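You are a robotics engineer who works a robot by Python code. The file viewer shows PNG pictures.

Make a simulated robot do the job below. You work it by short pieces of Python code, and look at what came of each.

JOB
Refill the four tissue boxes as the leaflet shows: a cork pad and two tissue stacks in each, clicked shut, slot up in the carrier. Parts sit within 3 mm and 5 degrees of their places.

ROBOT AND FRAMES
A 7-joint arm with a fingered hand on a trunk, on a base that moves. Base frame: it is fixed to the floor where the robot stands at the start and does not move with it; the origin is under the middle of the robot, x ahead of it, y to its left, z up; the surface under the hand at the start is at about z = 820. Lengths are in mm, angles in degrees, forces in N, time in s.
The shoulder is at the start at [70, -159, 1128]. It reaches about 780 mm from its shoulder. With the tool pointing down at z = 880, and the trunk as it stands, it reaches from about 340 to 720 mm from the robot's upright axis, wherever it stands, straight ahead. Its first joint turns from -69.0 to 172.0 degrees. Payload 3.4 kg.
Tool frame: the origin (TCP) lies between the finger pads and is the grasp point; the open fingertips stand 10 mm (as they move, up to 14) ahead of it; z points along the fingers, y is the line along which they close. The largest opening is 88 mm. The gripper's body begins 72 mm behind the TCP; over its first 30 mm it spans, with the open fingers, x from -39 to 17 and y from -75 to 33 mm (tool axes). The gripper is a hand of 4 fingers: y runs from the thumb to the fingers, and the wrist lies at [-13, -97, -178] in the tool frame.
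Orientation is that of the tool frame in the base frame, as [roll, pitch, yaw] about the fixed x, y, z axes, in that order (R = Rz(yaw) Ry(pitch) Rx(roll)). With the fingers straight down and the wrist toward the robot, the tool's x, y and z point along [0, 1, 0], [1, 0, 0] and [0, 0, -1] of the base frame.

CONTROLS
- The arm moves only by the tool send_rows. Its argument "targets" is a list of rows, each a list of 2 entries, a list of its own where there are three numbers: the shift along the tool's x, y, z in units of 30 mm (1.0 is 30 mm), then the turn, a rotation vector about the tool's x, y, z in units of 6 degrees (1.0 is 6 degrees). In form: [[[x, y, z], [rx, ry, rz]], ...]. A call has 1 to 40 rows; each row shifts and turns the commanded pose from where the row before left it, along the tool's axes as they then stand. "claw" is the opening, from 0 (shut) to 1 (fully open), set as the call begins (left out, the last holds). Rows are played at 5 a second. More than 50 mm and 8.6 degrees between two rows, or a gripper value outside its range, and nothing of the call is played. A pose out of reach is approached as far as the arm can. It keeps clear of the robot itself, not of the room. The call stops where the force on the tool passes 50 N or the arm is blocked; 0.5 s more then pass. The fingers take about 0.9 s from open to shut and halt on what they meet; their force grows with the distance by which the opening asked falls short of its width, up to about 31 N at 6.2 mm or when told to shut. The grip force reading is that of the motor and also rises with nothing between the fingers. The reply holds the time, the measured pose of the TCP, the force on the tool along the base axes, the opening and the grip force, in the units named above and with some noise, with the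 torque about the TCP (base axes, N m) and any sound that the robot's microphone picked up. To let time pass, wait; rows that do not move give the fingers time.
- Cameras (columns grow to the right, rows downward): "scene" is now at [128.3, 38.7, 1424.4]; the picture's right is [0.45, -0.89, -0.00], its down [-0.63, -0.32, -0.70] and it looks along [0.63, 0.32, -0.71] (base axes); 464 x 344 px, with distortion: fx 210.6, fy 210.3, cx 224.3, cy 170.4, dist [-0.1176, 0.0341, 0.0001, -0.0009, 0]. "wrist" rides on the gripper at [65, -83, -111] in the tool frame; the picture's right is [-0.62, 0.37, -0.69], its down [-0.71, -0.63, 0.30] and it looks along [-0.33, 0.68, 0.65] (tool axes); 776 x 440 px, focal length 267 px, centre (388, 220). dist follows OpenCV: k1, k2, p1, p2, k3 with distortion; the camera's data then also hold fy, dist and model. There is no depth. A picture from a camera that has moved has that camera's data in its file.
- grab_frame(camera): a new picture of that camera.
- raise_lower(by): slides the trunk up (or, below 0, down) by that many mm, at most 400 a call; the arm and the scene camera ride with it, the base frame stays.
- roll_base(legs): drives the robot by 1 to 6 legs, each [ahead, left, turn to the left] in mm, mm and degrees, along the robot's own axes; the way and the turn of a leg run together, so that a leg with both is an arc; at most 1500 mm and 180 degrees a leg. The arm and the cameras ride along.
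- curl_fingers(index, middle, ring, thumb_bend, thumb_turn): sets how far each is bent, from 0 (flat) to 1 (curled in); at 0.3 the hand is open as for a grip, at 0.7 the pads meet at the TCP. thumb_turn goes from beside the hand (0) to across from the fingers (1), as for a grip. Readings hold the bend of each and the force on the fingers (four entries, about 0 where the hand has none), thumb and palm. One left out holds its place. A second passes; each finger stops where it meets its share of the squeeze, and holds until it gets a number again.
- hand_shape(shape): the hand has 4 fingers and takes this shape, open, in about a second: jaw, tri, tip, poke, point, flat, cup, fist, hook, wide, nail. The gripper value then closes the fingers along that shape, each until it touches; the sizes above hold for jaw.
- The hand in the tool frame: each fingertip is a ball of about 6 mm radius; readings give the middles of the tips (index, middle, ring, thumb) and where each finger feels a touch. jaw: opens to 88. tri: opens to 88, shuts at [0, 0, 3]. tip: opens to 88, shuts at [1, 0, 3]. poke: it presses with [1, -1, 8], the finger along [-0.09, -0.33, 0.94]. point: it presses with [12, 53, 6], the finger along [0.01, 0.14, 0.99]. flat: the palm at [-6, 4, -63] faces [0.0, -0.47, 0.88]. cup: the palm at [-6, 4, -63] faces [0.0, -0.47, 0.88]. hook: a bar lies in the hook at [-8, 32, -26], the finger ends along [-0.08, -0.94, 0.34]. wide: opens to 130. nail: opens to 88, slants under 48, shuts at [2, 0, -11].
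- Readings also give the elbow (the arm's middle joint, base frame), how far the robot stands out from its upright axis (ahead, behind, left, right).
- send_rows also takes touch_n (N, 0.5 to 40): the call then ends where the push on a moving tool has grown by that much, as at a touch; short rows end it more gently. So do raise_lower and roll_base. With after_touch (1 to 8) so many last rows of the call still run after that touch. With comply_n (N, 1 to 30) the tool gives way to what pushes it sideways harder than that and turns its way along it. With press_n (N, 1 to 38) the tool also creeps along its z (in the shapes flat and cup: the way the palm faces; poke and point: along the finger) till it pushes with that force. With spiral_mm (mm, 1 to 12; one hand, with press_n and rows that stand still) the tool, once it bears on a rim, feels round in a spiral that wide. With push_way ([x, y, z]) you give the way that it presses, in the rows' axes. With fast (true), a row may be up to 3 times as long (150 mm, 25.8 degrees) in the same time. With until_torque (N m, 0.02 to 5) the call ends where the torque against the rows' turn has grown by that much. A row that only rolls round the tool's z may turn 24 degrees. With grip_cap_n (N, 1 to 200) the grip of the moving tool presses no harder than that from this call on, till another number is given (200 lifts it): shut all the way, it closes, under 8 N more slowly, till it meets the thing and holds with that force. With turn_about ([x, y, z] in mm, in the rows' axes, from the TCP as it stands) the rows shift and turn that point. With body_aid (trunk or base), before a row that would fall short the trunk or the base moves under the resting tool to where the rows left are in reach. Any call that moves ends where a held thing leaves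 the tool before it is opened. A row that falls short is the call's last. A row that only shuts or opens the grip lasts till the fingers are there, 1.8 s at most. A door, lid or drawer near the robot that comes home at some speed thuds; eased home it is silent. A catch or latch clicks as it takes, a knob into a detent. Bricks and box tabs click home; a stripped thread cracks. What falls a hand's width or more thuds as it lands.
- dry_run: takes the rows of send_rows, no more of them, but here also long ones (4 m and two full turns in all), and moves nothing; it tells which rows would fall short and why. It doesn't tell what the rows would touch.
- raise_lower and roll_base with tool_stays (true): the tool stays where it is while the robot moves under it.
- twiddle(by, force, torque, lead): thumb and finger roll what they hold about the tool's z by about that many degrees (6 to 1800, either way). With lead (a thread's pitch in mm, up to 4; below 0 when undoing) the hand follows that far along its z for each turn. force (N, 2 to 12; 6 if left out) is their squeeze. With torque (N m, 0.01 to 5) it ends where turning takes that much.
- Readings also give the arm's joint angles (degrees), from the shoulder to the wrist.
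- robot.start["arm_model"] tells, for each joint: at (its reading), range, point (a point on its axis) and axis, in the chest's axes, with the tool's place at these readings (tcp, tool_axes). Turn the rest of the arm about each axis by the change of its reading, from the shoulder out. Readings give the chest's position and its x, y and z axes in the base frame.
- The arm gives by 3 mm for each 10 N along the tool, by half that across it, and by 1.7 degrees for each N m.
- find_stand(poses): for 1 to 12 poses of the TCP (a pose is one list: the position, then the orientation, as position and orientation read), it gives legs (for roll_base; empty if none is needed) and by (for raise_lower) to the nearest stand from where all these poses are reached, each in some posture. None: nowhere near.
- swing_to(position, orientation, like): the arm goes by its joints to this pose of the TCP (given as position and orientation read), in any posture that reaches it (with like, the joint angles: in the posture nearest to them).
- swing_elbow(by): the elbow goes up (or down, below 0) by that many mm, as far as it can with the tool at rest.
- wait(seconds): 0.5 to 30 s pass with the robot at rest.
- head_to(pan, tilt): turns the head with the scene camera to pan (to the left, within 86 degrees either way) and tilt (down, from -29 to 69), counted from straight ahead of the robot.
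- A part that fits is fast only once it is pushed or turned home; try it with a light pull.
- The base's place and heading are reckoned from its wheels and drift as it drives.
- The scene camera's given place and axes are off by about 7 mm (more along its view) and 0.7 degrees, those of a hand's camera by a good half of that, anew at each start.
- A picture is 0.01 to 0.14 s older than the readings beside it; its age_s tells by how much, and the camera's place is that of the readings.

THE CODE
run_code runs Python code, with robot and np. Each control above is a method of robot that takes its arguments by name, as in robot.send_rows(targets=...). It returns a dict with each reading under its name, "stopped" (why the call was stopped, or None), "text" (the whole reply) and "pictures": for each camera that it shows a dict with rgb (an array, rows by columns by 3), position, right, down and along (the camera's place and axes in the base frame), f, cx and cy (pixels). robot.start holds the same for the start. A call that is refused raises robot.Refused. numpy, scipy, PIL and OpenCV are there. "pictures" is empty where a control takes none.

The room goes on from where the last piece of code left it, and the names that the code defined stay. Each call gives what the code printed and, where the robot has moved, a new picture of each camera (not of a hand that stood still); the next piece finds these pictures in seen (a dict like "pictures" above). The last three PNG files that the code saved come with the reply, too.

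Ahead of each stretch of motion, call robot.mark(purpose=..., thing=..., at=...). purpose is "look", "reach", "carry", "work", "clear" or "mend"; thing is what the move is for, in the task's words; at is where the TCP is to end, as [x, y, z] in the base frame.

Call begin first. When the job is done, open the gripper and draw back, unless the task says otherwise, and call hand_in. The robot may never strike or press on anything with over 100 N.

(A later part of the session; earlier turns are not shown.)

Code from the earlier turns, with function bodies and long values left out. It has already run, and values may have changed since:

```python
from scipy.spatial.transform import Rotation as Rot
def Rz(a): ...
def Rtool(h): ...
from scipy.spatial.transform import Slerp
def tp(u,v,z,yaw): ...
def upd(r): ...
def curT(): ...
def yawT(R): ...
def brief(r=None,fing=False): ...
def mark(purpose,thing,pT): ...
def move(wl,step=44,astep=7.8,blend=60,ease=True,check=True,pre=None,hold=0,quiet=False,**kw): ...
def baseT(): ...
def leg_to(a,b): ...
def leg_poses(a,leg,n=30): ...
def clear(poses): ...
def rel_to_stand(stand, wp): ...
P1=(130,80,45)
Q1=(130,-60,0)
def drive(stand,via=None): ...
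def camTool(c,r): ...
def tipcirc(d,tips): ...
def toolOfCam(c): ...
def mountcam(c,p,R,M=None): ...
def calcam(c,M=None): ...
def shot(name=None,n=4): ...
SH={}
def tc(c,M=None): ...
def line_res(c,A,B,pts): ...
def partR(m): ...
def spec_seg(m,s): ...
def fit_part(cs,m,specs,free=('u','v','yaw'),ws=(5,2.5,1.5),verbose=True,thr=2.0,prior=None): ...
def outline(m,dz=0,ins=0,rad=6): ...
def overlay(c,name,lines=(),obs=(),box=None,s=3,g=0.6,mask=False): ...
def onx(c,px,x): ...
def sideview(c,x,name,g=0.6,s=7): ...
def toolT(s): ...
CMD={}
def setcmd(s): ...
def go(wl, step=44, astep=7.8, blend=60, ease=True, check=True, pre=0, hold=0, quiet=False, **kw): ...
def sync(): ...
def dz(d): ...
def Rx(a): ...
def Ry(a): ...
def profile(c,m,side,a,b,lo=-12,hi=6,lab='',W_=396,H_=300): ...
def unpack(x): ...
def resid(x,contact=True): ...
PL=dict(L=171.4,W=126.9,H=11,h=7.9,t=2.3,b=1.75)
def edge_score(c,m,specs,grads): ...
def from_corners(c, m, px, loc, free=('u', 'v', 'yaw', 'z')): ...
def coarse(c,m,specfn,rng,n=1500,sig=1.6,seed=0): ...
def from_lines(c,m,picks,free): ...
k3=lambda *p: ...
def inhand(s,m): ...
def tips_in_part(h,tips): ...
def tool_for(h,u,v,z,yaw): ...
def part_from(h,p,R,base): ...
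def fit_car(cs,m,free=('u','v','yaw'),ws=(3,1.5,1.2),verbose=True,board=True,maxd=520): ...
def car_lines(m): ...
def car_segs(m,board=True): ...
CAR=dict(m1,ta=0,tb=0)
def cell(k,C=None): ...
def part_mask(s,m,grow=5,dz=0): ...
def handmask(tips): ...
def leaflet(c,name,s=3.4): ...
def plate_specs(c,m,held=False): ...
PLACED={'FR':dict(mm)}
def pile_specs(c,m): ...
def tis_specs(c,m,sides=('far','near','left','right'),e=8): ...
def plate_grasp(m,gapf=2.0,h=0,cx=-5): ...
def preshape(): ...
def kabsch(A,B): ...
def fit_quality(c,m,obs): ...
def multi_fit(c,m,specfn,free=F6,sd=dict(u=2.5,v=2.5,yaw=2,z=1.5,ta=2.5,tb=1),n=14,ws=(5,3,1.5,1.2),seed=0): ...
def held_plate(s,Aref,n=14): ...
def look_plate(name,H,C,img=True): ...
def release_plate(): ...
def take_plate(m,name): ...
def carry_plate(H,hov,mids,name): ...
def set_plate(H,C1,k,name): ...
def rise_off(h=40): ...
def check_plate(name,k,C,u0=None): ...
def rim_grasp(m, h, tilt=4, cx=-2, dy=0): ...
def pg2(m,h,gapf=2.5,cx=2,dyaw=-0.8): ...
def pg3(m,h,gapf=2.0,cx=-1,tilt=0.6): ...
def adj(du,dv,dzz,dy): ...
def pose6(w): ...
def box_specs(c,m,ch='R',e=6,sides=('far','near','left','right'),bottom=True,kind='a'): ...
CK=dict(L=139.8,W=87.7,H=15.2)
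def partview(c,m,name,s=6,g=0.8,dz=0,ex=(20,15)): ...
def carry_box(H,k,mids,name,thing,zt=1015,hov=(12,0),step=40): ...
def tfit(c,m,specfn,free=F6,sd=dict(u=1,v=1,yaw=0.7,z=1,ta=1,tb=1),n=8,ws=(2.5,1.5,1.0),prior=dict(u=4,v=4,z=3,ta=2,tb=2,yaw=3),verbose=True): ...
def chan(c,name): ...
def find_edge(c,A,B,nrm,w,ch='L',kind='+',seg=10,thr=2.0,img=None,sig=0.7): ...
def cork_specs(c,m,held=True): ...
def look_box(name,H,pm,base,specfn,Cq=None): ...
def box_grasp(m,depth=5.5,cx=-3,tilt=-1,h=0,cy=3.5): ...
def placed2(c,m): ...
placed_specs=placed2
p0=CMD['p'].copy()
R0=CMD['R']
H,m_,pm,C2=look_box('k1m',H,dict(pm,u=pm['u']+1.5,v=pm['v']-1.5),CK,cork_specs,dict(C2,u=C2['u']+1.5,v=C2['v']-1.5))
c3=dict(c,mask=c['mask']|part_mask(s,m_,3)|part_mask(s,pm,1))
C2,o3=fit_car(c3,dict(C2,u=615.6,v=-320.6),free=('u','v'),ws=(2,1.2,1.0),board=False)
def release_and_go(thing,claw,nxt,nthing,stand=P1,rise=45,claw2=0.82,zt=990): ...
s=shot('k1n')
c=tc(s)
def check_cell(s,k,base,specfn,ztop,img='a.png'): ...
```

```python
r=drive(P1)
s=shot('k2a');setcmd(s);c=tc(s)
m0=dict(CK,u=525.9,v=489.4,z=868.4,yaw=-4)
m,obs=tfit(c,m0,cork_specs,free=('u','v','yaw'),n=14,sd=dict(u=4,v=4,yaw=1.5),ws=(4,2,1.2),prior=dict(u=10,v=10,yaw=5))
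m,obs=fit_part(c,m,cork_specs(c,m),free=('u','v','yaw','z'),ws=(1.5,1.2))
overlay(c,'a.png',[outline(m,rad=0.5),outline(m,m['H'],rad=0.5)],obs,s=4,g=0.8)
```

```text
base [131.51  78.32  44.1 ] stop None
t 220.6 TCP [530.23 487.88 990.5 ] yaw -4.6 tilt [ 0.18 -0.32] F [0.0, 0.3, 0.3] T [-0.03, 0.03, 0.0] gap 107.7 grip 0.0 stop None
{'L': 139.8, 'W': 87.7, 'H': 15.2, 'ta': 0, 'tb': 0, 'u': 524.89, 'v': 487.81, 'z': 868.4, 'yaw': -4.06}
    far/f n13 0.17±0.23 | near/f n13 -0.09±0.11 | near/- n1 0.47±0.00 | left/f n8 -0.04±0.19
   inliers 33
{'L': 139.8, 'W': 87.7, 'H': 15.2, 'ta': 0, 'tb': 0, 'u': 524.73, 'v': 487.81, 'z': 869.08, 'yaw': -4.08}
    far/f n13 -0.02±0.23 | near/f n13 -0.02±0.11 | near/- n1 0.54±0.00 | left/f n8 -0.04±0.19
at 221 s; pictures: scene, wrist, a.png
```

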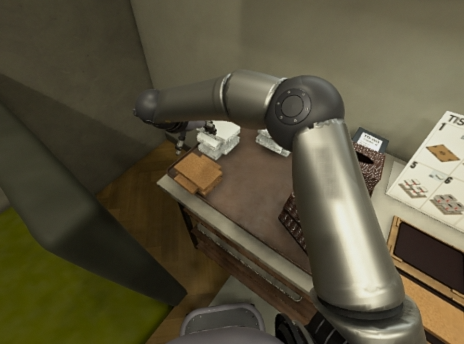

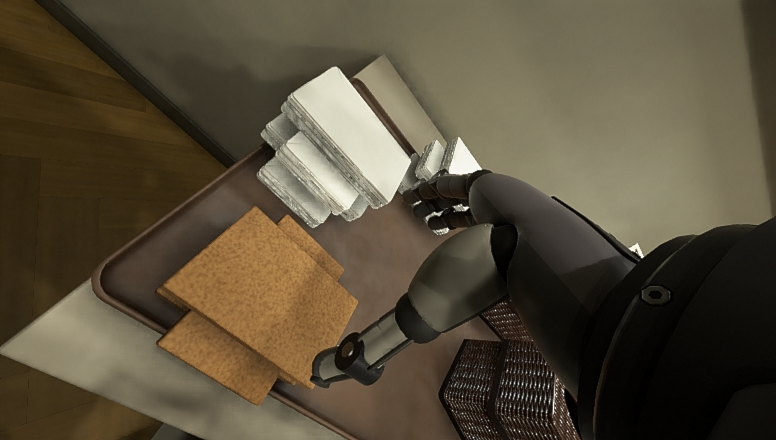

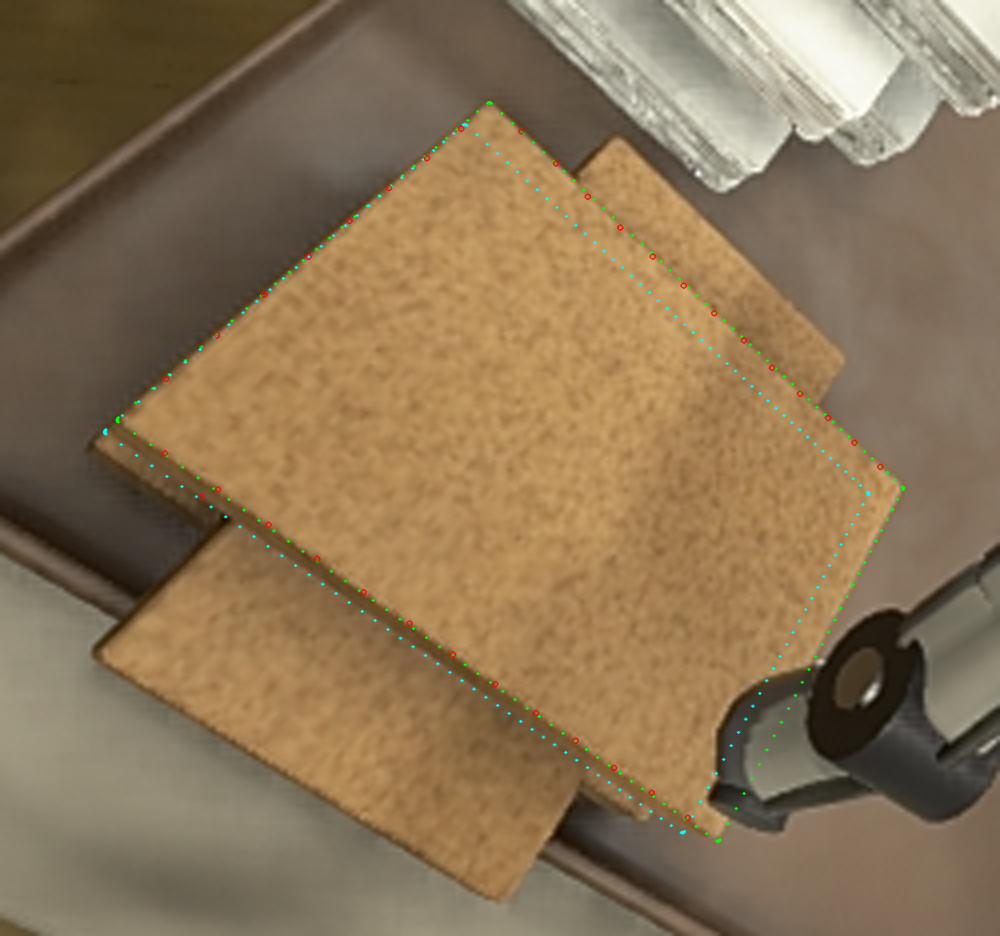

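```python
def take_box(m,name,thing,specfn,depth=4.5,claw=0.735,cy=1.0,cap=8,lift=14,tilt=-1,h0=30,cx=-3):
    g=lambda h:box_grasp(m,depth=depth,cy=cy,h=h,tilt=tilt,cx=cx)
    mark('reach',thing,g(0)[0])
    r=go([g(h0+25),g(h0-12),g(0)],step=26,blend=[25,5],hold=1,claw=claw)
    s=shot(name+'b');c=tc(s);setcmd(s)
    mm,obs=tfit(c,m,specfn,free=('u','v','yaw','z'),n=4);A=tips_in_part(inhand(s,mm),r['fingertips']);print(A)
    assert abs(r['wrist_force'][2])<4 and A[:2,2].max()<-2
    r=go([],hold=3,claw=0.0,grip_cap_n=cap)
    assert r['finger forces'][4]>4
    mark('carry',thing,CMD['p']+[0,0,lift])
    r=go([dz(lift)],step=10,hold=1)
    s=shot(name+'c');c=tc(s);setcmd(s)
    m_,obs=tfit(c,dict(mm,z=mm['z']+lift),specfn,n=10,sd=dict(u=2,v=2,yaw=1,z=1,ta=0.7,tb=0.7),ws=(3,1.5,1.2))
    H=inhand(s,m_);print(H[0],Rot.from_matrix(H[1]@Rtool(0)).as_rotvec(degrees=True),tips_in_part(H,r['fingertips']))
    overlay(c,'a.png',[outline(m_,rad=0.5),outline(m_,m_['H'],rad=0.5)],obs,s=3,g=0.8)
    return H,m_
m=dict(m,z=868.8)
H,m_=take_box(m,'k2','cork pad',cork_specs)
```

```text
t 222.5 TCP [524.9  488.12 864.6 ] yaw -4.2 tilt [ 0.88 -0.27] F [-0.2, -0.1, 0.3] T [-0.03, 0.02, -0.01] gap 99.4 grip 0.0 stop None
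  bend [0.29, 0.28, 0.27, 0.13, 0.97] ff [0.0, 0.0, 0.1, 0.0, 0.0, 0.1] tips [[5.6, 52.7, 0.5], [-8.6, 53.4, 0.7], [-23.1, 54.0, -1.8], [0.2, -54.2, -0.9]]
   ["joints allow a turn about the tool's z of: [50.0, -80.0]"]
{'L': 139.8, 'W': 87.7, 'H': 15.2, 'ta': 0, 'tb': 0, 'u': 525.9, 'v': 487.36, 'z': 870.32, 'yaw': -4.01}
    far/f n2 0.63±0.09 | near/f n8 -0.07±0.15 | near/- n1 2.27±0.00 | left/f n8 0.01±0.13 | right/f n3 -0.07±0.01
   inliers 19
[[ 52.22   8.41  -4.95]
 [ 52.89  -5.79  -5.14]
 [ 53.41 -20.29  -2.63]
 [-54.7    3.3   -5.26]]
t 224.0 TCP [524.43 488.67 865.1 ] yaw -4.2 tilt [ 0.89 -0.17] F [-0.3, -0.6, 1.6] T [0.01, 0.02, -0.01] gap 88.6 grip 7.6 stop None
  bend [0.31, 0.32, 0.33, 0.34, 0.97] ff [4.2, 2.0, 2.0, 0.1, 8.8, 0.1] tips [[4.4, 50.0, 2.3], [-8.8, 47.6, 3.1], [-22.6, 47.5, -0.5], [0.0, -51.5, 0.4]]
   ['mean force: [-0.21, -0.1, 0.47]', 'touch: [[6.0, 42.9, -6.9], [-9.1, 43.3, 2.3], [-23.7, 42.9, 0.5], [0.7, -45.5, -7.0]]', "joints allow a turn about the tool's z of: [50.0, -80.0]"]
t 225.3 TCP [525.43 488.91 879.2 ] yaw -4.2 tilt [ 0.89 -0.17] F [-0.3, 0.5, -0.9] T [-0.01, 0.04, 0.01] gap 88.0 grip 8.0 stop None
  bend [0.3, 0.32, 0.33, 0.34, 0.97] ff [4.2, 2.0, 1.9, 0.0, 8.2, 0.0] tips [[4.4, 50.0, 2.3], [-9.2, 48.4, 4.1], [-22.6, 47.5, -0.5], [0.0, -51.5, 0.4]]
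   ['touch: [[6.0, 42.5, -4.4], [-8.9, 42.9, 3.8], [-23.0, 43.3, 0.3], [1.3, -44.7, -6.8]]', "joints allow a turn about the tool's z of: [50.0, -80.0]"]
{'L': 139.8, 'W': 87.7, 'H': 15.2, 'ta': -2.28, 'tb': -2.81, 'u': 525.08, 'v': 486.6, 'z': 882.28, 'yaw': -4.82}
    far/f n2 -0.11±0.17 | near/f n9 -0.00±0.13 | near/- n3 0.19±0.12 | left/f n8 0.04±0.28 | right/f n3 0.12±0.67
   inliers 21
[-2.89  1.25 -3.94] [-1.93 -2.33  0.72] [[ 48.42   8.18  -7.56]
 [ 46.92  -5.36  -9.86]
 [ 46.34 -18.95  -5.79]
 [-52.9    2.36  -2.45]]
at 225 s; pictures: scene, wrist, a.png
```

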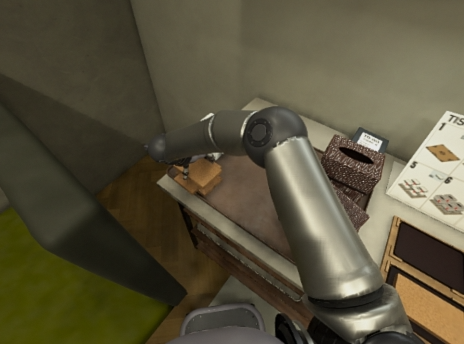

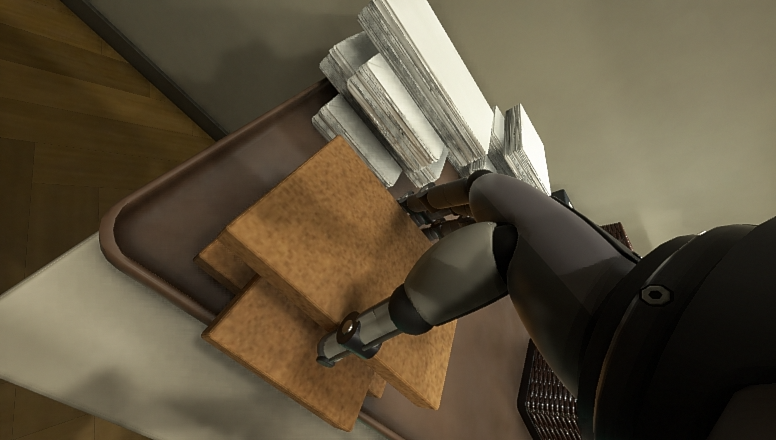

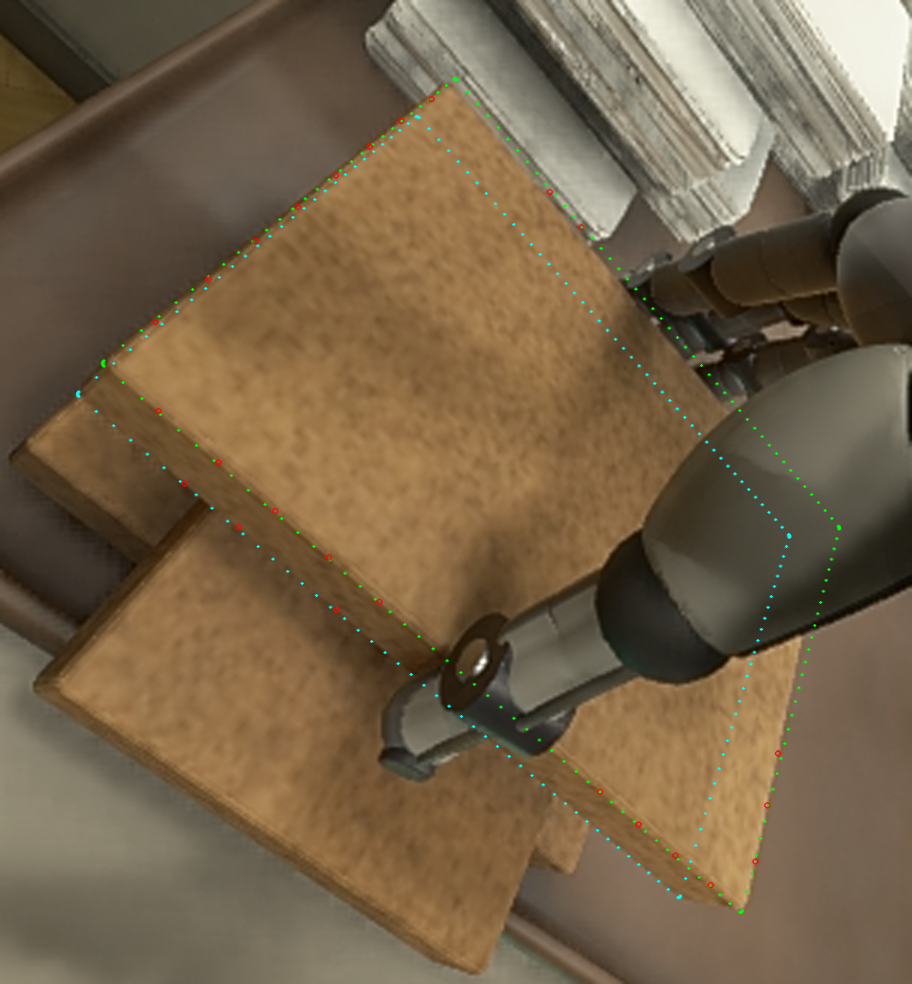

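```python
def level_H(s,m_,specfn):
    c=tc(s);mm,obs=tfit(c,dict(m_,ta=0,tb=0,z=toolT(s)[0][2]+4.8),specfn,free=('u','v','yaw','z'),n=6);return inhand(s,mm)
H=level_H(SH['k2c'],m_,cork_specs);print(H[0])
def carry_box(H,k,name,thing,zt=1012,hov=(0,0),step=44,z1=965):
    u,v,y=cell(k,CAR);wq=tool_for(H,u+hov[0],v+hov[1],zt,y);w=rel_to_stand(Q1,wq);print(w[0],yawT(w[1]))
    mark('carry',thing,wq[0]);p0=CMD['p'];R0=CMD['R']
    Rm=Slerp([0,1],Rot.from_matrix([R0,w[1]]))(0.15).as_matrix()
    r=go([(np.r_[p0[:2]+0.06*(w[0][:2]-p0[:2]),max(z1,p0[2]+25)],Rm),w],step=step,astep=7.8,blend=50)
    assert r['finger forces'][4]>4 and not r['stopped']
    r=drive(Q1);print(r['finger forces'],r['fingertips'],r['bend'])
    assert r['finger forces'][4]>4
    s=shot(name);setcmd(s);return s
def find_cell(s,H,k,base):
    c=tc(s);m_=part_from(H,*toolT(s),base);cc=dict(c,mask=c['mask']|part_mask(s,m_,5))
    best=None
    for du,dv in((0,0),(3,3),(3,-3),(-3,3),(-3,-3)):
        try: C1,obs=fit_car(cc,dict(CAR,u=CAR['u']+du,v=CAR['v']+dv,z=836.0),free=('u','v','yaw'),ws=(3,1.5,1.2),board=False,verbose=False)
        except Exception: continue
        S=car_segs(C1,False);q=sum((abs(line_res(c,S[i][0],S[i][1],p))<0.45).sum() for _,i,p in obs)
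        if best is None or q>best[0]: best=(q,C1,obs)
    q,C1,obs=best;print('carrier',q,round(C1['u'],2),round(C1['v'],2),round(C1['yaw'],2))
    overlay(cc,'b.png',car_lines(C1),obs,box=(0,0,520,440),s=2.2,g=0.9)
    return C1
s=carry_box(H,'FR','k2d','cork pad')
C1=find_cell(s,H,'FR',CK)
```

```text
{'L': 139.8, 'W': 87.7, 'H': 15.2, 'ta': 0, 'tb': 0, 'u': 524.19, 'v': 486.53, 'z': 883.65, 'yaw': -4.5}
    far/f n3 -0.03±0.27 | near/f n8 -1.27±1.18 | near/- n4 0.53±0.30 | left/f n8 0.01±0.26 | right/f n3 0.03±0.05
   inliers 18
[-3.02  0.38 -5.32]
[ 790.21  209.64 1006.68] 43.80723452096215
t 228.2 TCP [ 791.93  206.96 1008.6 ] yaw 43.8 tilt [0.93 0.48] F [0.9, 0.2, -0.9] T [0.02, 0.03, 0.01] gap 86.1 grip 7.9 stop None
  bend [0.3, 0.32, 0.33, 0.23, 0.98] ff [4.6, 1.8, 1.8, 0.0, 8.0, 0.1] tips [[4.4, 50.0, 2.3], [-8.7, 47.2, 3.4], [-23.9, 47.2, -0.6], [-0.2, -52.2, 1.5]]
   ['touch: [[4.9, 42.2, -4.1], [-9.1, 43.0, 2.6], [-24.6, 42.8, -0.3], [-0.2, -44.9, -6.5]]', "joints allow a turn about the tool's z of: [140.0, 0.0]"]
base [124.89 -54.7    0.1 ] stop None
t 231.3 TCP [ 689.04 -425.57 1009.  ] yaw -0.5 tilt [ 1.1  -0.31] F [0.0, 0.9, -0.7] T [0.01, 0.0, 0.0] gap 87.3 grip 8.0 stop None
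   ['touch: [[4.8, 44.0, -4.0], [-8.7, 43.0, 4.4], [-22.3, 43.0, 0.0], [0.0, -44.8, -5.7]]']
[4.4, 1.6, 1.5, 0.1, 7.6, 0.0] [[4.8, 48.7, 1.7], [-8.8, 47.7, 3.4], [-23.5, 47.0, -0.6], [-1.5, -50.7, 1.4]] [0.3, 0.32, 0.33, 0.28, 0.98]
carrier 46 613.85 -317.29 -0.76
at 231 s; pictures: scene, wrist, b.png
```

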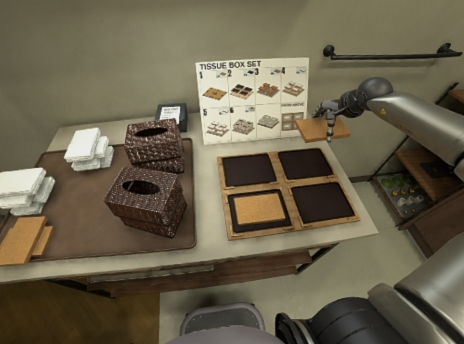

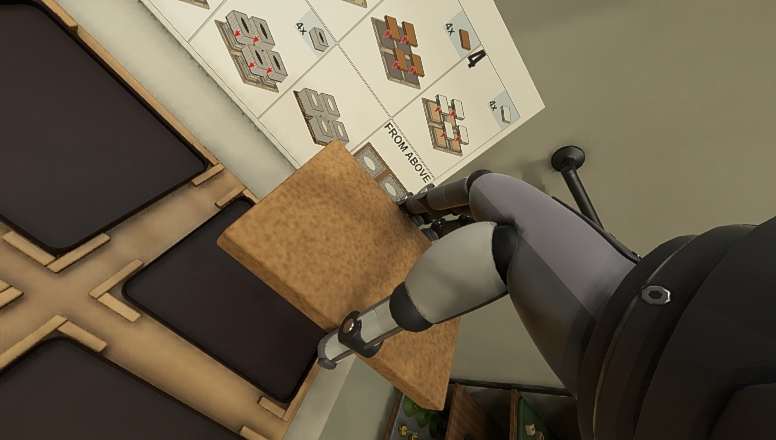

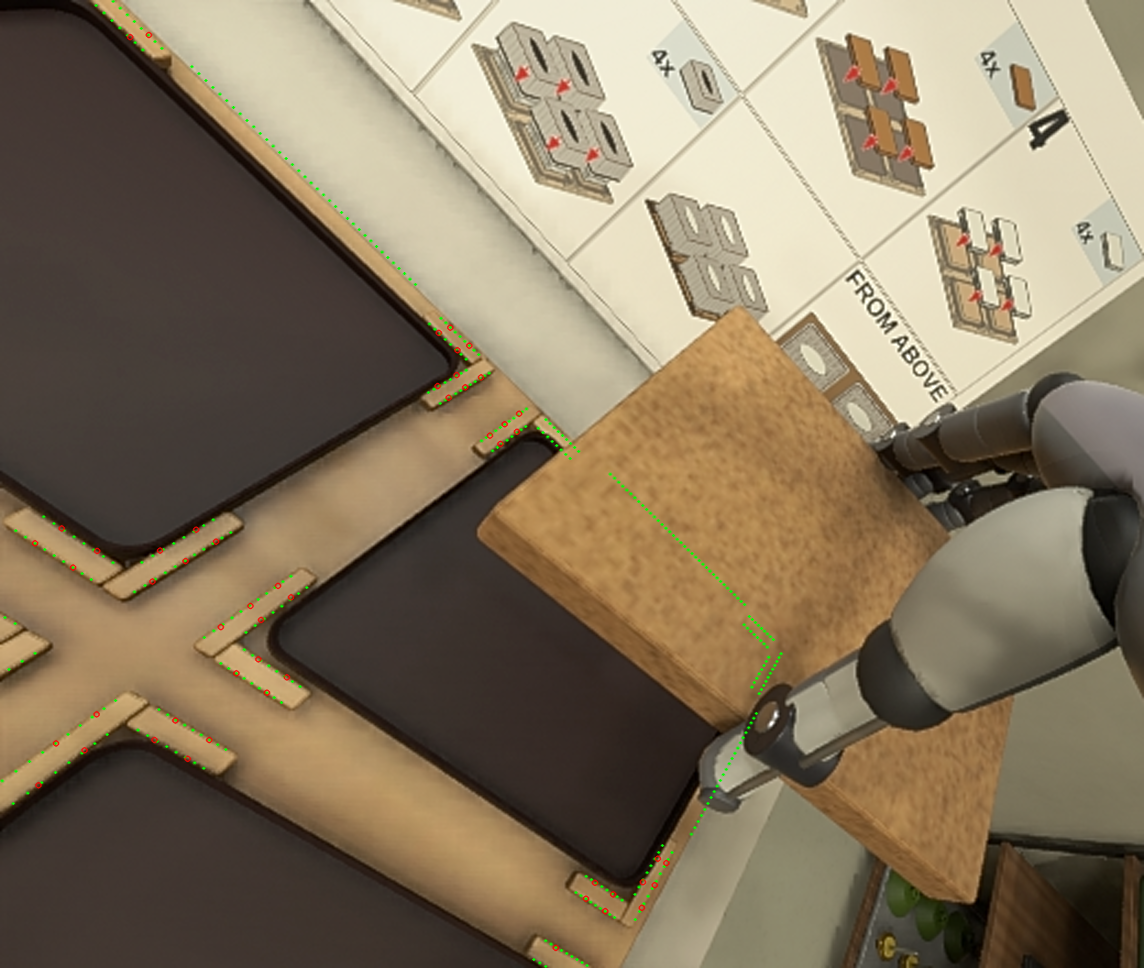

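```python
CAR.update(u=C1['u'],v=C1['v'],yaw=C1['yaw'])
def lower_box(H,k,C1,name,base,specfn,zs,thing,off=(0,0),gap=4):
    u,v,y=cell(k,C1);u+=off[0];v+=off[1]
    w=tool_for(H,u,v,zs+gap,y);mark('carry',thing,w[0]-[0,0,gap])
    r=go([tool_for(H,u,v,zs+30,y),w],step=34,blend=20,hold=1)
    assert not r['stopped']
    return look_box(name,H,dict(PL,u=u,v=v,z=842,yaw=y,ta=0,tb=0),base,specfn,dict(C1,u=C1['u'],v=C1['v']))
H,m_,pm,C2=lower_box(H,'FR',C1,'k2e',CK,cork_specs,849.5,'cork pad');print(H[0],cell('FR',C2))
```

```text
t 233.1 TCP [ 692.39 -422.87  848.  ] yaw -0.5 tilt [ 1.1  -0.31] F [1.2, 0.5, -0.1] T [0.05, -0.01, 0.02] gap 87.4 grip 7.9 stop None
  bend [0.3, 0.32, 0.33, 0.33, 0.97] ff [4.9, 1.5, 1.6, 0.0, 7.6, 0.0] tips [[4.8, 48.7, 1.7], [-8.8, 47.7, 3.4], [-23.5, 47.0, -0.6], [0.4, -51.1, 0.9]]
   ['touch: [[5.5, 43.3, -3.8], [-8.2, 43.2, 4.4], [-22.8, 42.3, 0.6], [1.3, -44.8, -5.9]]', "joints allow a turn about the tool's z of: [0.0, 0.0]"]
{'L': 139.8, 'W': 87.7, 'H': 15.2, 'ta': -1.68, 'tb': -1.65, 'u': 694.3, 'v': -423.72, 'z': 847.81, 'yaw': -0.96}
    far/f n4 -0.00±0.01 | near/f n6 0.08±0.74 | near/- n9 0.00±0.04 | left/f n8 -0.00±0.03
   inliers 25
{'L': 171.4, 'W': 126.9, 'H': 11, 'h': 7.9, 't': 2.3, 'b': 1.75, 'Hv': 9.2, 'u': 693.3, 'v': -423.56, 'z': 838.39, 'yaw': -0.73, 'ta': 0, 'tb': 0}
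    near/- n12 0.07±0.03 | right/- n1 -0.04±0.00 | left/+ n7 0.00±0.03 | right/+ n1 0.00±0.00 | near/+ n11 -0.06±0.04
   inliers 32
{'u': 613.58, 'v': -316.55} n 20 mad 0.33
    {'ui': (1, -2.13), 'uo': (4, -0.06), 'vi': (4, 1.07), 'vo': (11, -0.06)}
[-2.64  1.8  -1.36] (np.float64(692.4957012377772), np.float64(-422.86741305371595), -0.7571928432353329)
at 233 s; pictures: scene, wrist, a.png
```

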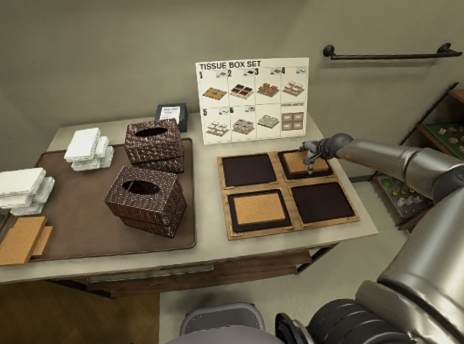

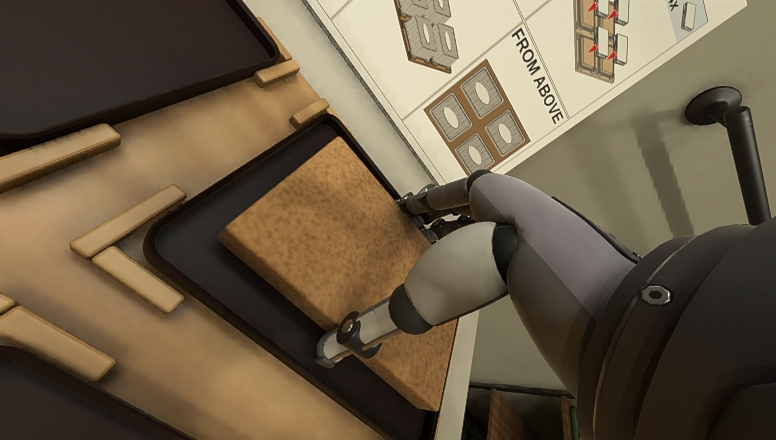

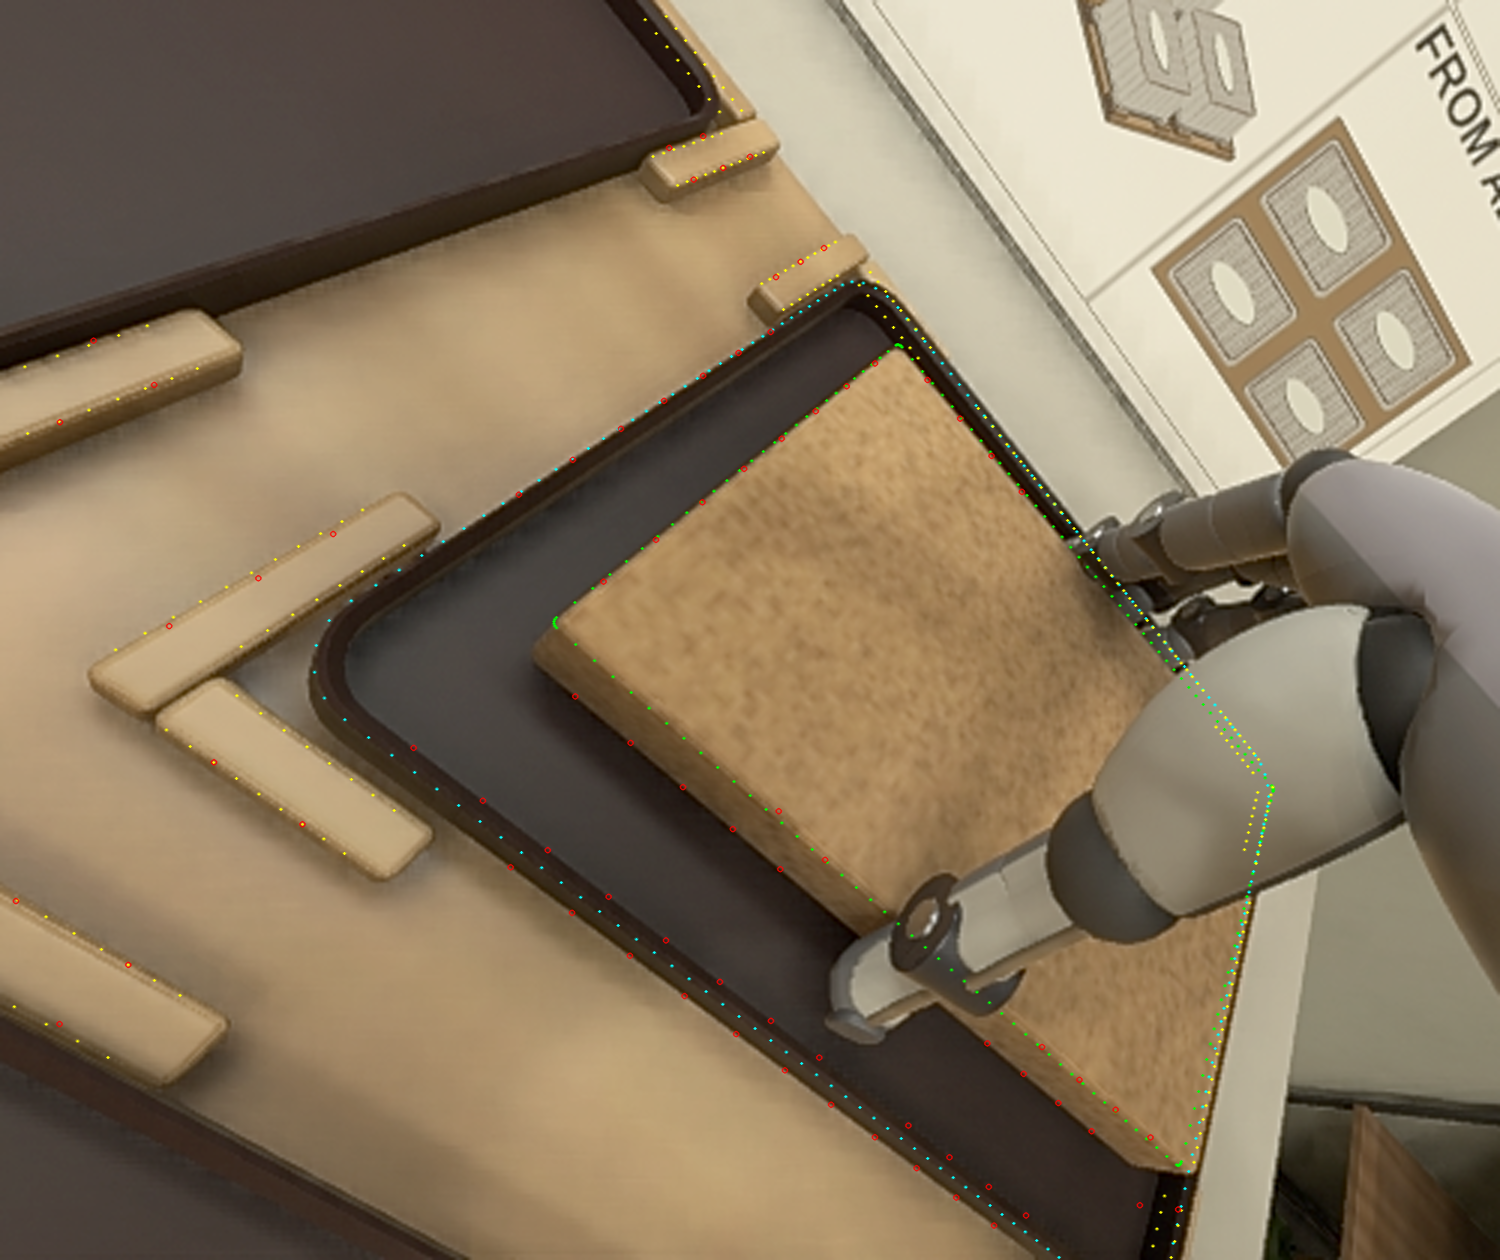

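```python
s=SH['k2e'];c=tc(s)
def fit_held(s,H,base,specfn,n=8):
    c=tc(s);m0=part_from(H,*toolT(s),base)
    return tfit(c,m0,specfn,n=n,ws=(5,3,1.5,1.2),sd=dict(u=1,v=1.5,yaw=0.7,z=1.5,ta=1,tb=1),prior=dict(u=5,v=5,z=4,ta=3,tb=3,yaw=3))
Hn=(np.array([-3,0.5,-4.5]),Rx(0)@Rtool(0).T)
m_,obs=fit_held(s,Hn,CK,cork_specs);H=inhand(s,m_);print(H[0])
cc=dict(c,mask=c['mask']|part_mask(s,m_,2))
C2,o3=fit_car(cc,dict(C2,z=835),free=('u','v','z','yaw'),ws=(2.5,1.5,1.0),board=False);print(cell('FR',C2))
pm,obs2=tfit(cc,dict(pm,z=C2['z']+5.7),placed_specs,free=('u','v','yaw'),n=6)
overlay(c,'a.png',[outline(m_,rad=1),outline(pm,rad=10)]+car_lines(C2),[(c,a,b) for _,a,b in obs+obs2+o3],box=(40,20,540,440),s=3,g=0.7)
```

```text
{'L': 139.8, 'W': 87.7, 'H': 15.2, 'ta': -1.73, 'tb': -1.75, 'u': 694.32, 'v': -423.71, 'z': 847.76, 'yaw': -0.97}
    far/f n4 0.00±0.02 | near/f n7 -0.03±0.72 | near/- n9 -0.02±0.06 | left/f n8 -0.00±0.03
   inliers 26
[-2.64  1.82 -1.31]
{'u': 613.4, 'v': -317.37, 'z': 834.11, 'yaw': -0.56} n 28 mad 0.29
    {'ui': (5, 0.25), 'uo': (4, 0.29), 'vi': (8, 0.28), 'vo': (11, -0.04)}
(np.float64(692.6872011731696), np.float64(-423.4139313304812), -0.5573936078066393)
{'L': 171.4, 'W': 126.9, 'H': 11, 'h': 7.9, 't': 2.3, 'b': 1.75, 'Hv': 9.2, 'u': 692.99, 'v': -423.8, 'z': 839.81, 'yaw': -0.72, 'ta': 0, 'tb': 0}
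    near/- n12 0.02±0.06 | left/+ n7 0.00±0.03 | near/+ n10 -0.02±0.02
   inliers 29
at 233 s; pictures: a.png
```

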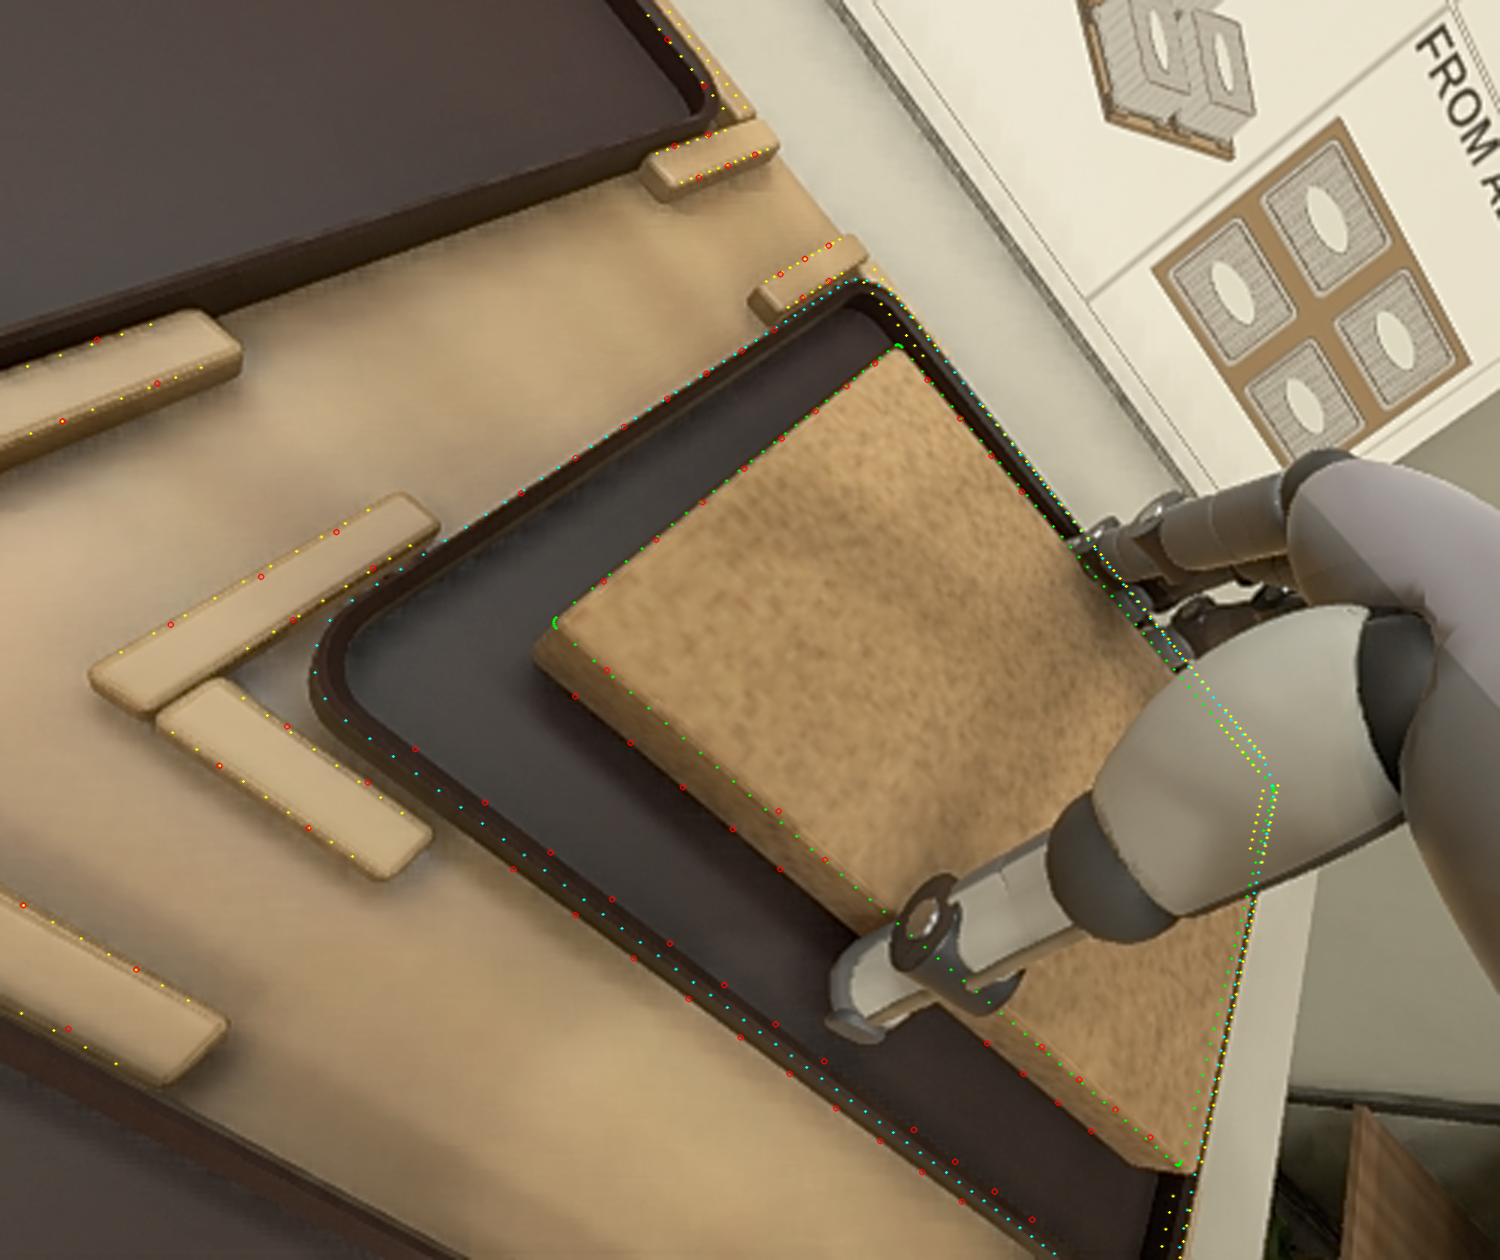

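```python
m_,obs=tfit(c,dict(m_,ta=0,tb=0,z=851,u=692.5),cork_specs,free=('u','v','yaw','z'),n=6);H=inhand(s,m_);print(H[0])
def set_down(H,m_,pm,C2,k,name,base,specfn,hz,press=1.0):
    # hz: seated top height over the plate's rim top
    cu,cv,cy=cell(k,C2);u=0.5*(cu+pm['u']);v=0.5*(cv+pm['v']);zs=pm['z']+hz
    print('aim',u,v,zs,'now',m_['u'],m_['v'],m_['z'])
    d_=np.array([u-m_['u'],v-m_['v'],zs-press-m_['z']]);dy=pm['yaw']-m_['yaw'];dy=dy if abs(dy)>0.8 else 0
    p0=CMD['p'].copy();R1=Rz(dy)@CMD['R']
    r=go([(p0+d_*[1,1,0.4],R1),(p0+d_,R1)],step=3,blend=1,hold=2)
    return seated(name,dict(m_,u=u,v=v),pm,C2,k,specfn,hz)
def seated(name,m_,pm,C2,k,specfn,hz):
    s=shot(name);c=tc(s);setcmd(s)
    cc=dict(c,mask=c['mask']|part_mask(s,dict(m_,z=pm['z']+hz,ta=0,tb=0,H=hz+7.9),3))
    p2,obs2=tfit(cc,pm,placed_specs,free=('u','v','yaw','z'),n=6,sd=dict(u=1,v=1,yaw=0.3,z=1))
    C3,o3=fit_car(dict(cc,mask=cc['mask']|part_mask(s,p2,1)),dict(C2,u=C2['u']+p2['u']-pm['u'],v=C2['v']+p2['v']-pm['v'],z=p2['z']-5.7),free=('u','v','z'),ws=(2,1.2,1.0),board=False)
    if abs(C3['z']+5.7-p2['z'])<2.5: p2,obs2=fit_part(cc,dict(p2,z=0.5*(p2['z']+C3['z']+5.7)),placed_specs(cc,p2),free=('u','v','yaw'),ws=(1.5,1.2),verbose=False)
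    mm,obs=tfit(c,dict(m_,z=p2['z']+hz,ta=0,tb=0,yaw=p2['yaw']),specfn,free=('u','v','yaw'),n=6)
    overlay(c,'a.png',[outline(mm,rad=1),outline(p2,rad=10)]+car_lines(C3),[(c,a,b) for _,a,b in obs+obs2+o3],box=(40,20,540,440),s=3,g=0.7)
    cu,cv,cy=cell(k,C3);print('part-plate %.2f %.2f yaw %.2f | part-cell %.2f %.2f'%(mm['u']-p2['u'],mm['v']-p2['v'],mm['yaw']-p2['yaw'],mm['u']-cu,mm['v']-cv))
    return mm,p2,C3
m_,pm,C2=set_down(H,m_,pm,C2,'FR','k2f',CK,cork_specs,7.3)
```

```text
{'L': 139.8, 'W': 87.7, 'H': 15.2, 'ta': 0, 'tb': 0, 'u': 694.07, 'v': -423.79, 'z': 848.22, 'yaw': -0.45}
    far/f n4 0.05±0.29 | near/f n6 -0.74±0.61 | near/- n9 0.02±0.11 | left/f n8 0.06±0.37
   inliers 21
[-2.72  1.57 -1.77]
aim 692.8395463553621 -423.60647171994725 847.1125096618465 now 694.0670078115663 -423.7939089634138 848.2183910425433
t 233.8 TCP [ 691.92 -423.06  846.  ] yaw -0.5 tilt [ 1.1  -0.31] F [0.5, 0.9, -0.3] T [0.06, -0.03, -0.01] gap 87.4 grip 7.6 stop None
  bend [0.3, 0.32, 0.33, 0.33, 0.97] ff [5.1, 1.5, 1.5, 0.0, 7.5, 0.0] tips [[4.8, 48.7, 1.7], [-8.8, 47.7, 3.4], [-23.5, 47.0, -0.6], [0.4, -51.1, 0.9]]
   ['mean force: [-0.09, -0.05, 0.34]', 'touch: [[3.9, 43.1, -4.2], [-9.5, 42.7, 3.1], [-23.1, 42.9, 0.5], [2.0, -44.9, -5.9]]', "joints allow a turn about the tool's z of: [0.0, 0.0]"]
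{'L': 171.4, 'W': 126.9, 'H': 11, 'h': 7.9, 't': 2.3, 'b': 1.75, 'Hv': 9.2, 'u': 691.76, 'v': -424.36, 'z': 842.37, 'yaw': -0.85, 'ta': 0, 'tb': 0}
    near/- n10 -0.04±0.04 | right/- n1 -0.34±0.00 | right/+ n1 -0.05±0.00 | left/+ n7 0.03±0.10 | right/+ n5 0.02±0.06 | near/+ n10 0.03±0.02 | far/+ n4 0.06±0.04
   inliers 38
{'u': 612.7, 'v': -318.02, 'z': 835.79} n 24 mad 0.39
    {'ui': (4, -1.33), 'uo': (4, 0.29), 'vi': (4, 1.24), 'vo': (12, -0.2)}
{'L': 139.8, 'W': 87.7, 'H': 15.2, 'ta': 0, 'tb': 0, 'u': 691.36, 'v': -423.84, 'z': 849.23, 'yaw': -1.37}
    far/f n4 -0.13±0.01 | near/f n6 -1.14±0.35 | near/- n9 0.10±0.04 | left/f n8 -0.06±0.11 | right/f n2 0.93±0.09
   inliers 21
part-plate -0.51 0.49 yaw -0.53 | part-cell -0.63 0.23
at 234 s; pictures: scene, wrist, a.png
```

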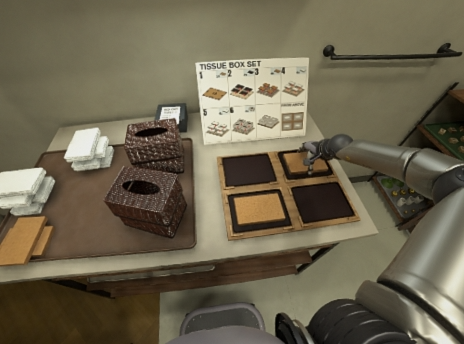

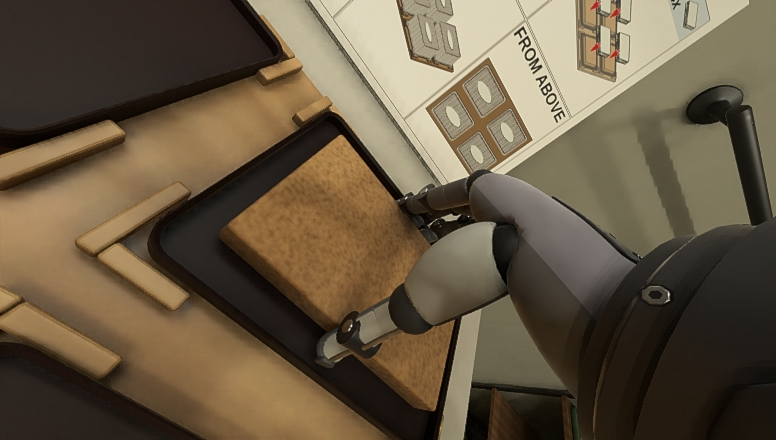

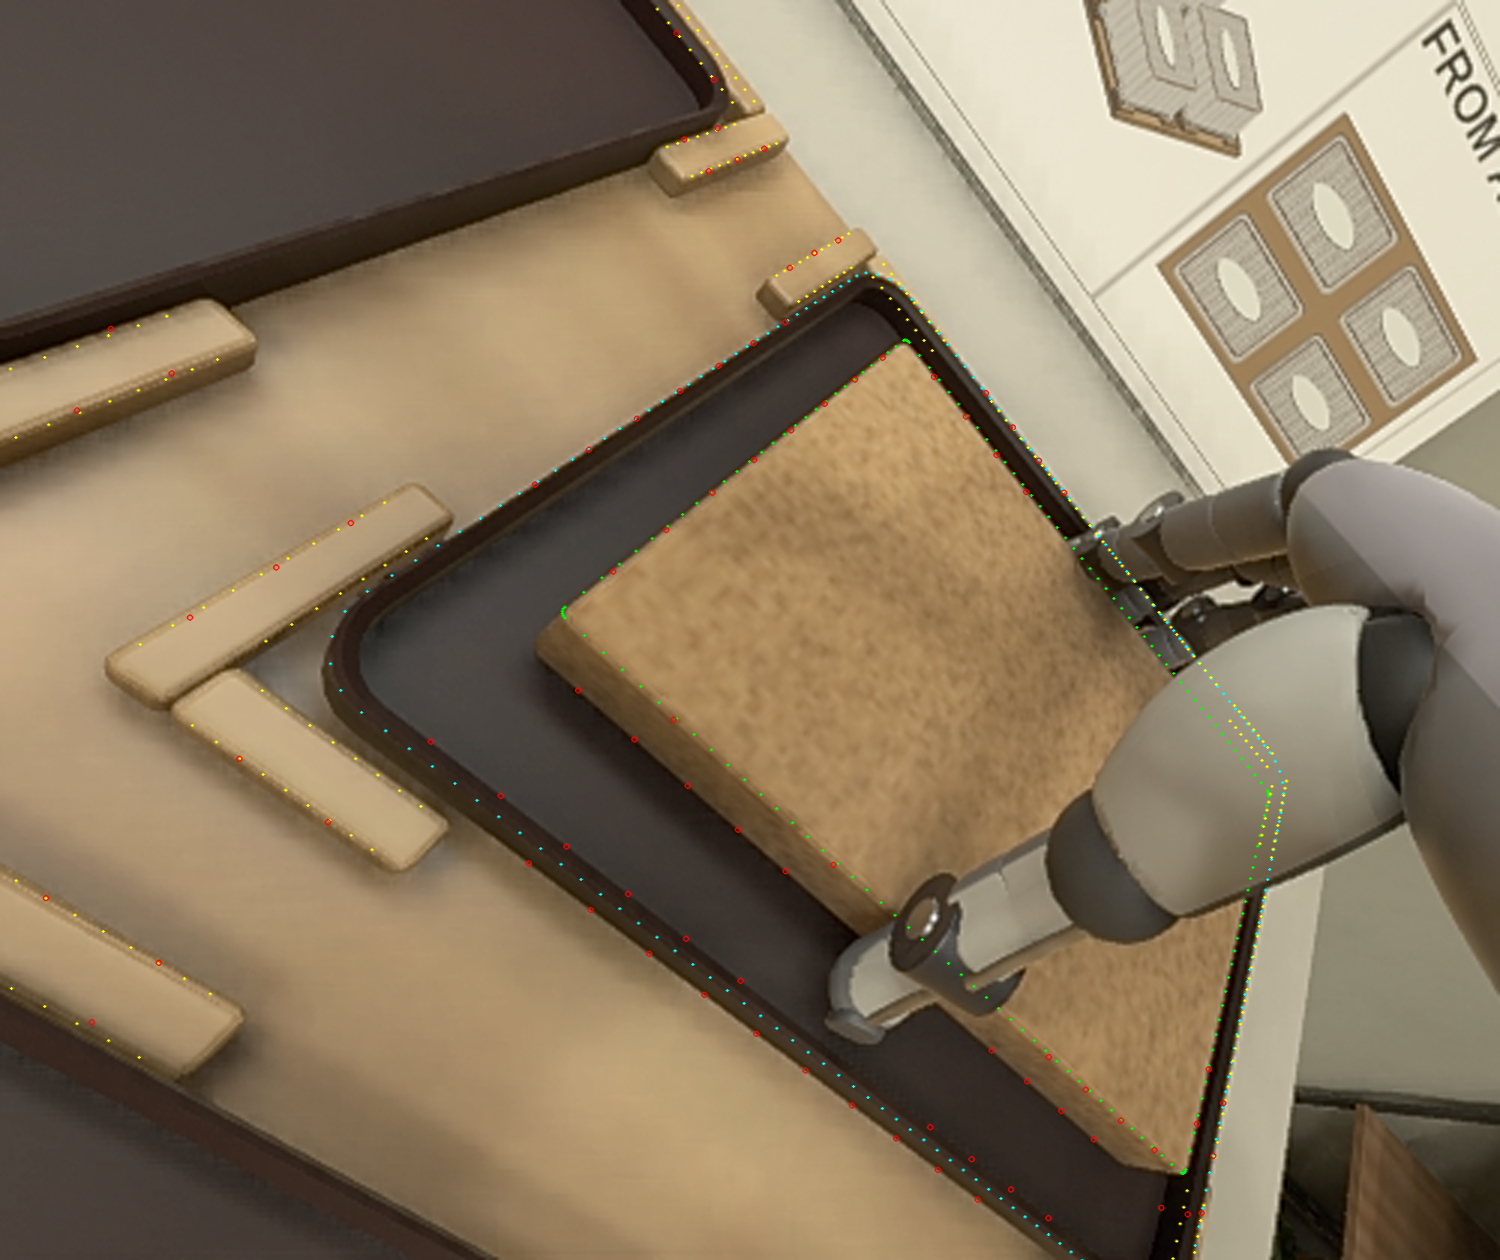

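```python
print(CMD['p']);PLACED['FR']=dict(pm);CAR.update(u=C2['u'],v=C2['v'])
r=release_and_go('cork pad',0.73,(524,489,849,86),'cork pad',claw2=0.735)
s=shot('k2g');c=tc(s);setcmd(s)
r=drive(P1)
s=shot('k3a');setcmd(s);c=tc(s)
m0=dict(CK,u=524,v=487,z=853.6,yaw=86)
m,obs=tfit(c,m0,cork_specs,free=('u','v','yaw'),n=20,sd=dict(u=4,v=4,yaw=1.5),ws=(4,2,1.2),prior=dict(u=10,v=10,yaw=5))
m,obs=fit_part(c,m,cork_specs(c,m),free=('u','v','yaw','z'),ws=(1.5,1.2))
overlay(c,'a.png',[outline(m,rad=0.5),outline(m,m['H'],rad=0.5)],obs,s=4,g=0.8)
```

```text
[ 690.47 -421.11  845.77]
t 237.0 TCP [ 690.96 -422.79  889.9 ] yaw -0.5 tilt [ 1.1  -0.31] F [-0.1, -0.3, 0.0] T [-0.01, -0.03, 0.0] gap 95.1 grip 0.0 stop None
  bend [0.29, 0.28, 0.27, 0.38, 0.97] ff [0.0, 0.0, 0.0, 0.0, 0.0, 0.1] tips [[5.4, 53.0, -0.5], [-9.1, 53.3, 2.4], [-23.2, 53.2, -2.0], [-0.2, -54.5, -0.7]]
   ["joints allow a turn about the tool's z of: [0.0, 0.0]"]
[692.68 -43.1  990.  ] 41.10000000000001
t 239.9 TCP [693.66 -45.72 989.4 ] yaw 41.3 tilt [-0.01 -0.14] F [0.8, -0.7, 0.6] T [0.0, -0.02, -0.02] gap 95.0 grip 0.1 stop None
  bend [0.29, 0.27, 0.27, 0.38, 0.97] ff [0.0, 0.0, 0.1, 0.0, 0.0, 0.0] tips [[5.4, 53.0, -0.5], [-8.6, 53.7, 1.9], [-23.2, 53.2, -2.0], [-0.2, -54.5, -0.7]]
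   ["joints allow a turn about the tool's z of: [140.0, 0.0]"]
base [129.95  82.8   44.1 ] stop None
t 242.5 TCP [531.05 484.85 990.  ] yaw 85.6 tilt [-0.1   0.01] F [-0.6, -0.1, 0.4] T [0.0, -0.03, -0.01] gap 95.0 grip 0.0 stop None
{'L': 139.8, 'W': 87.7, 'H': 15.2, 'ta': 0, 'tb': 0, 'u': 523.07, 'v': 488.86, 'z': 853.6, 'yaw': 86.21}
    far/f n12 0.03±0.28 | near/f n13 -0.07±0.14 | near/- n3 0.24±0.05 | left/f n8 -0.55±0.72 | right/f n1 -0.12±0.00
   inliers 32
{'L': 139.8, 'W': 87.7, 'H': 15.2, 'ta': 0, 'tb': 0, 'u': 523.07, 'v': 488.84, 'z': 853.67, 'yaw': 86.21}
    far/f n12 0.01±0.28 | near/f n13 -0.06±0.15 | near/- n3 0.24±0.05 | left/f n8 -0.54±0.72 | right/f n1 -0.15±0.00
at 243 s; pictures: scene, wrist, a.png
```

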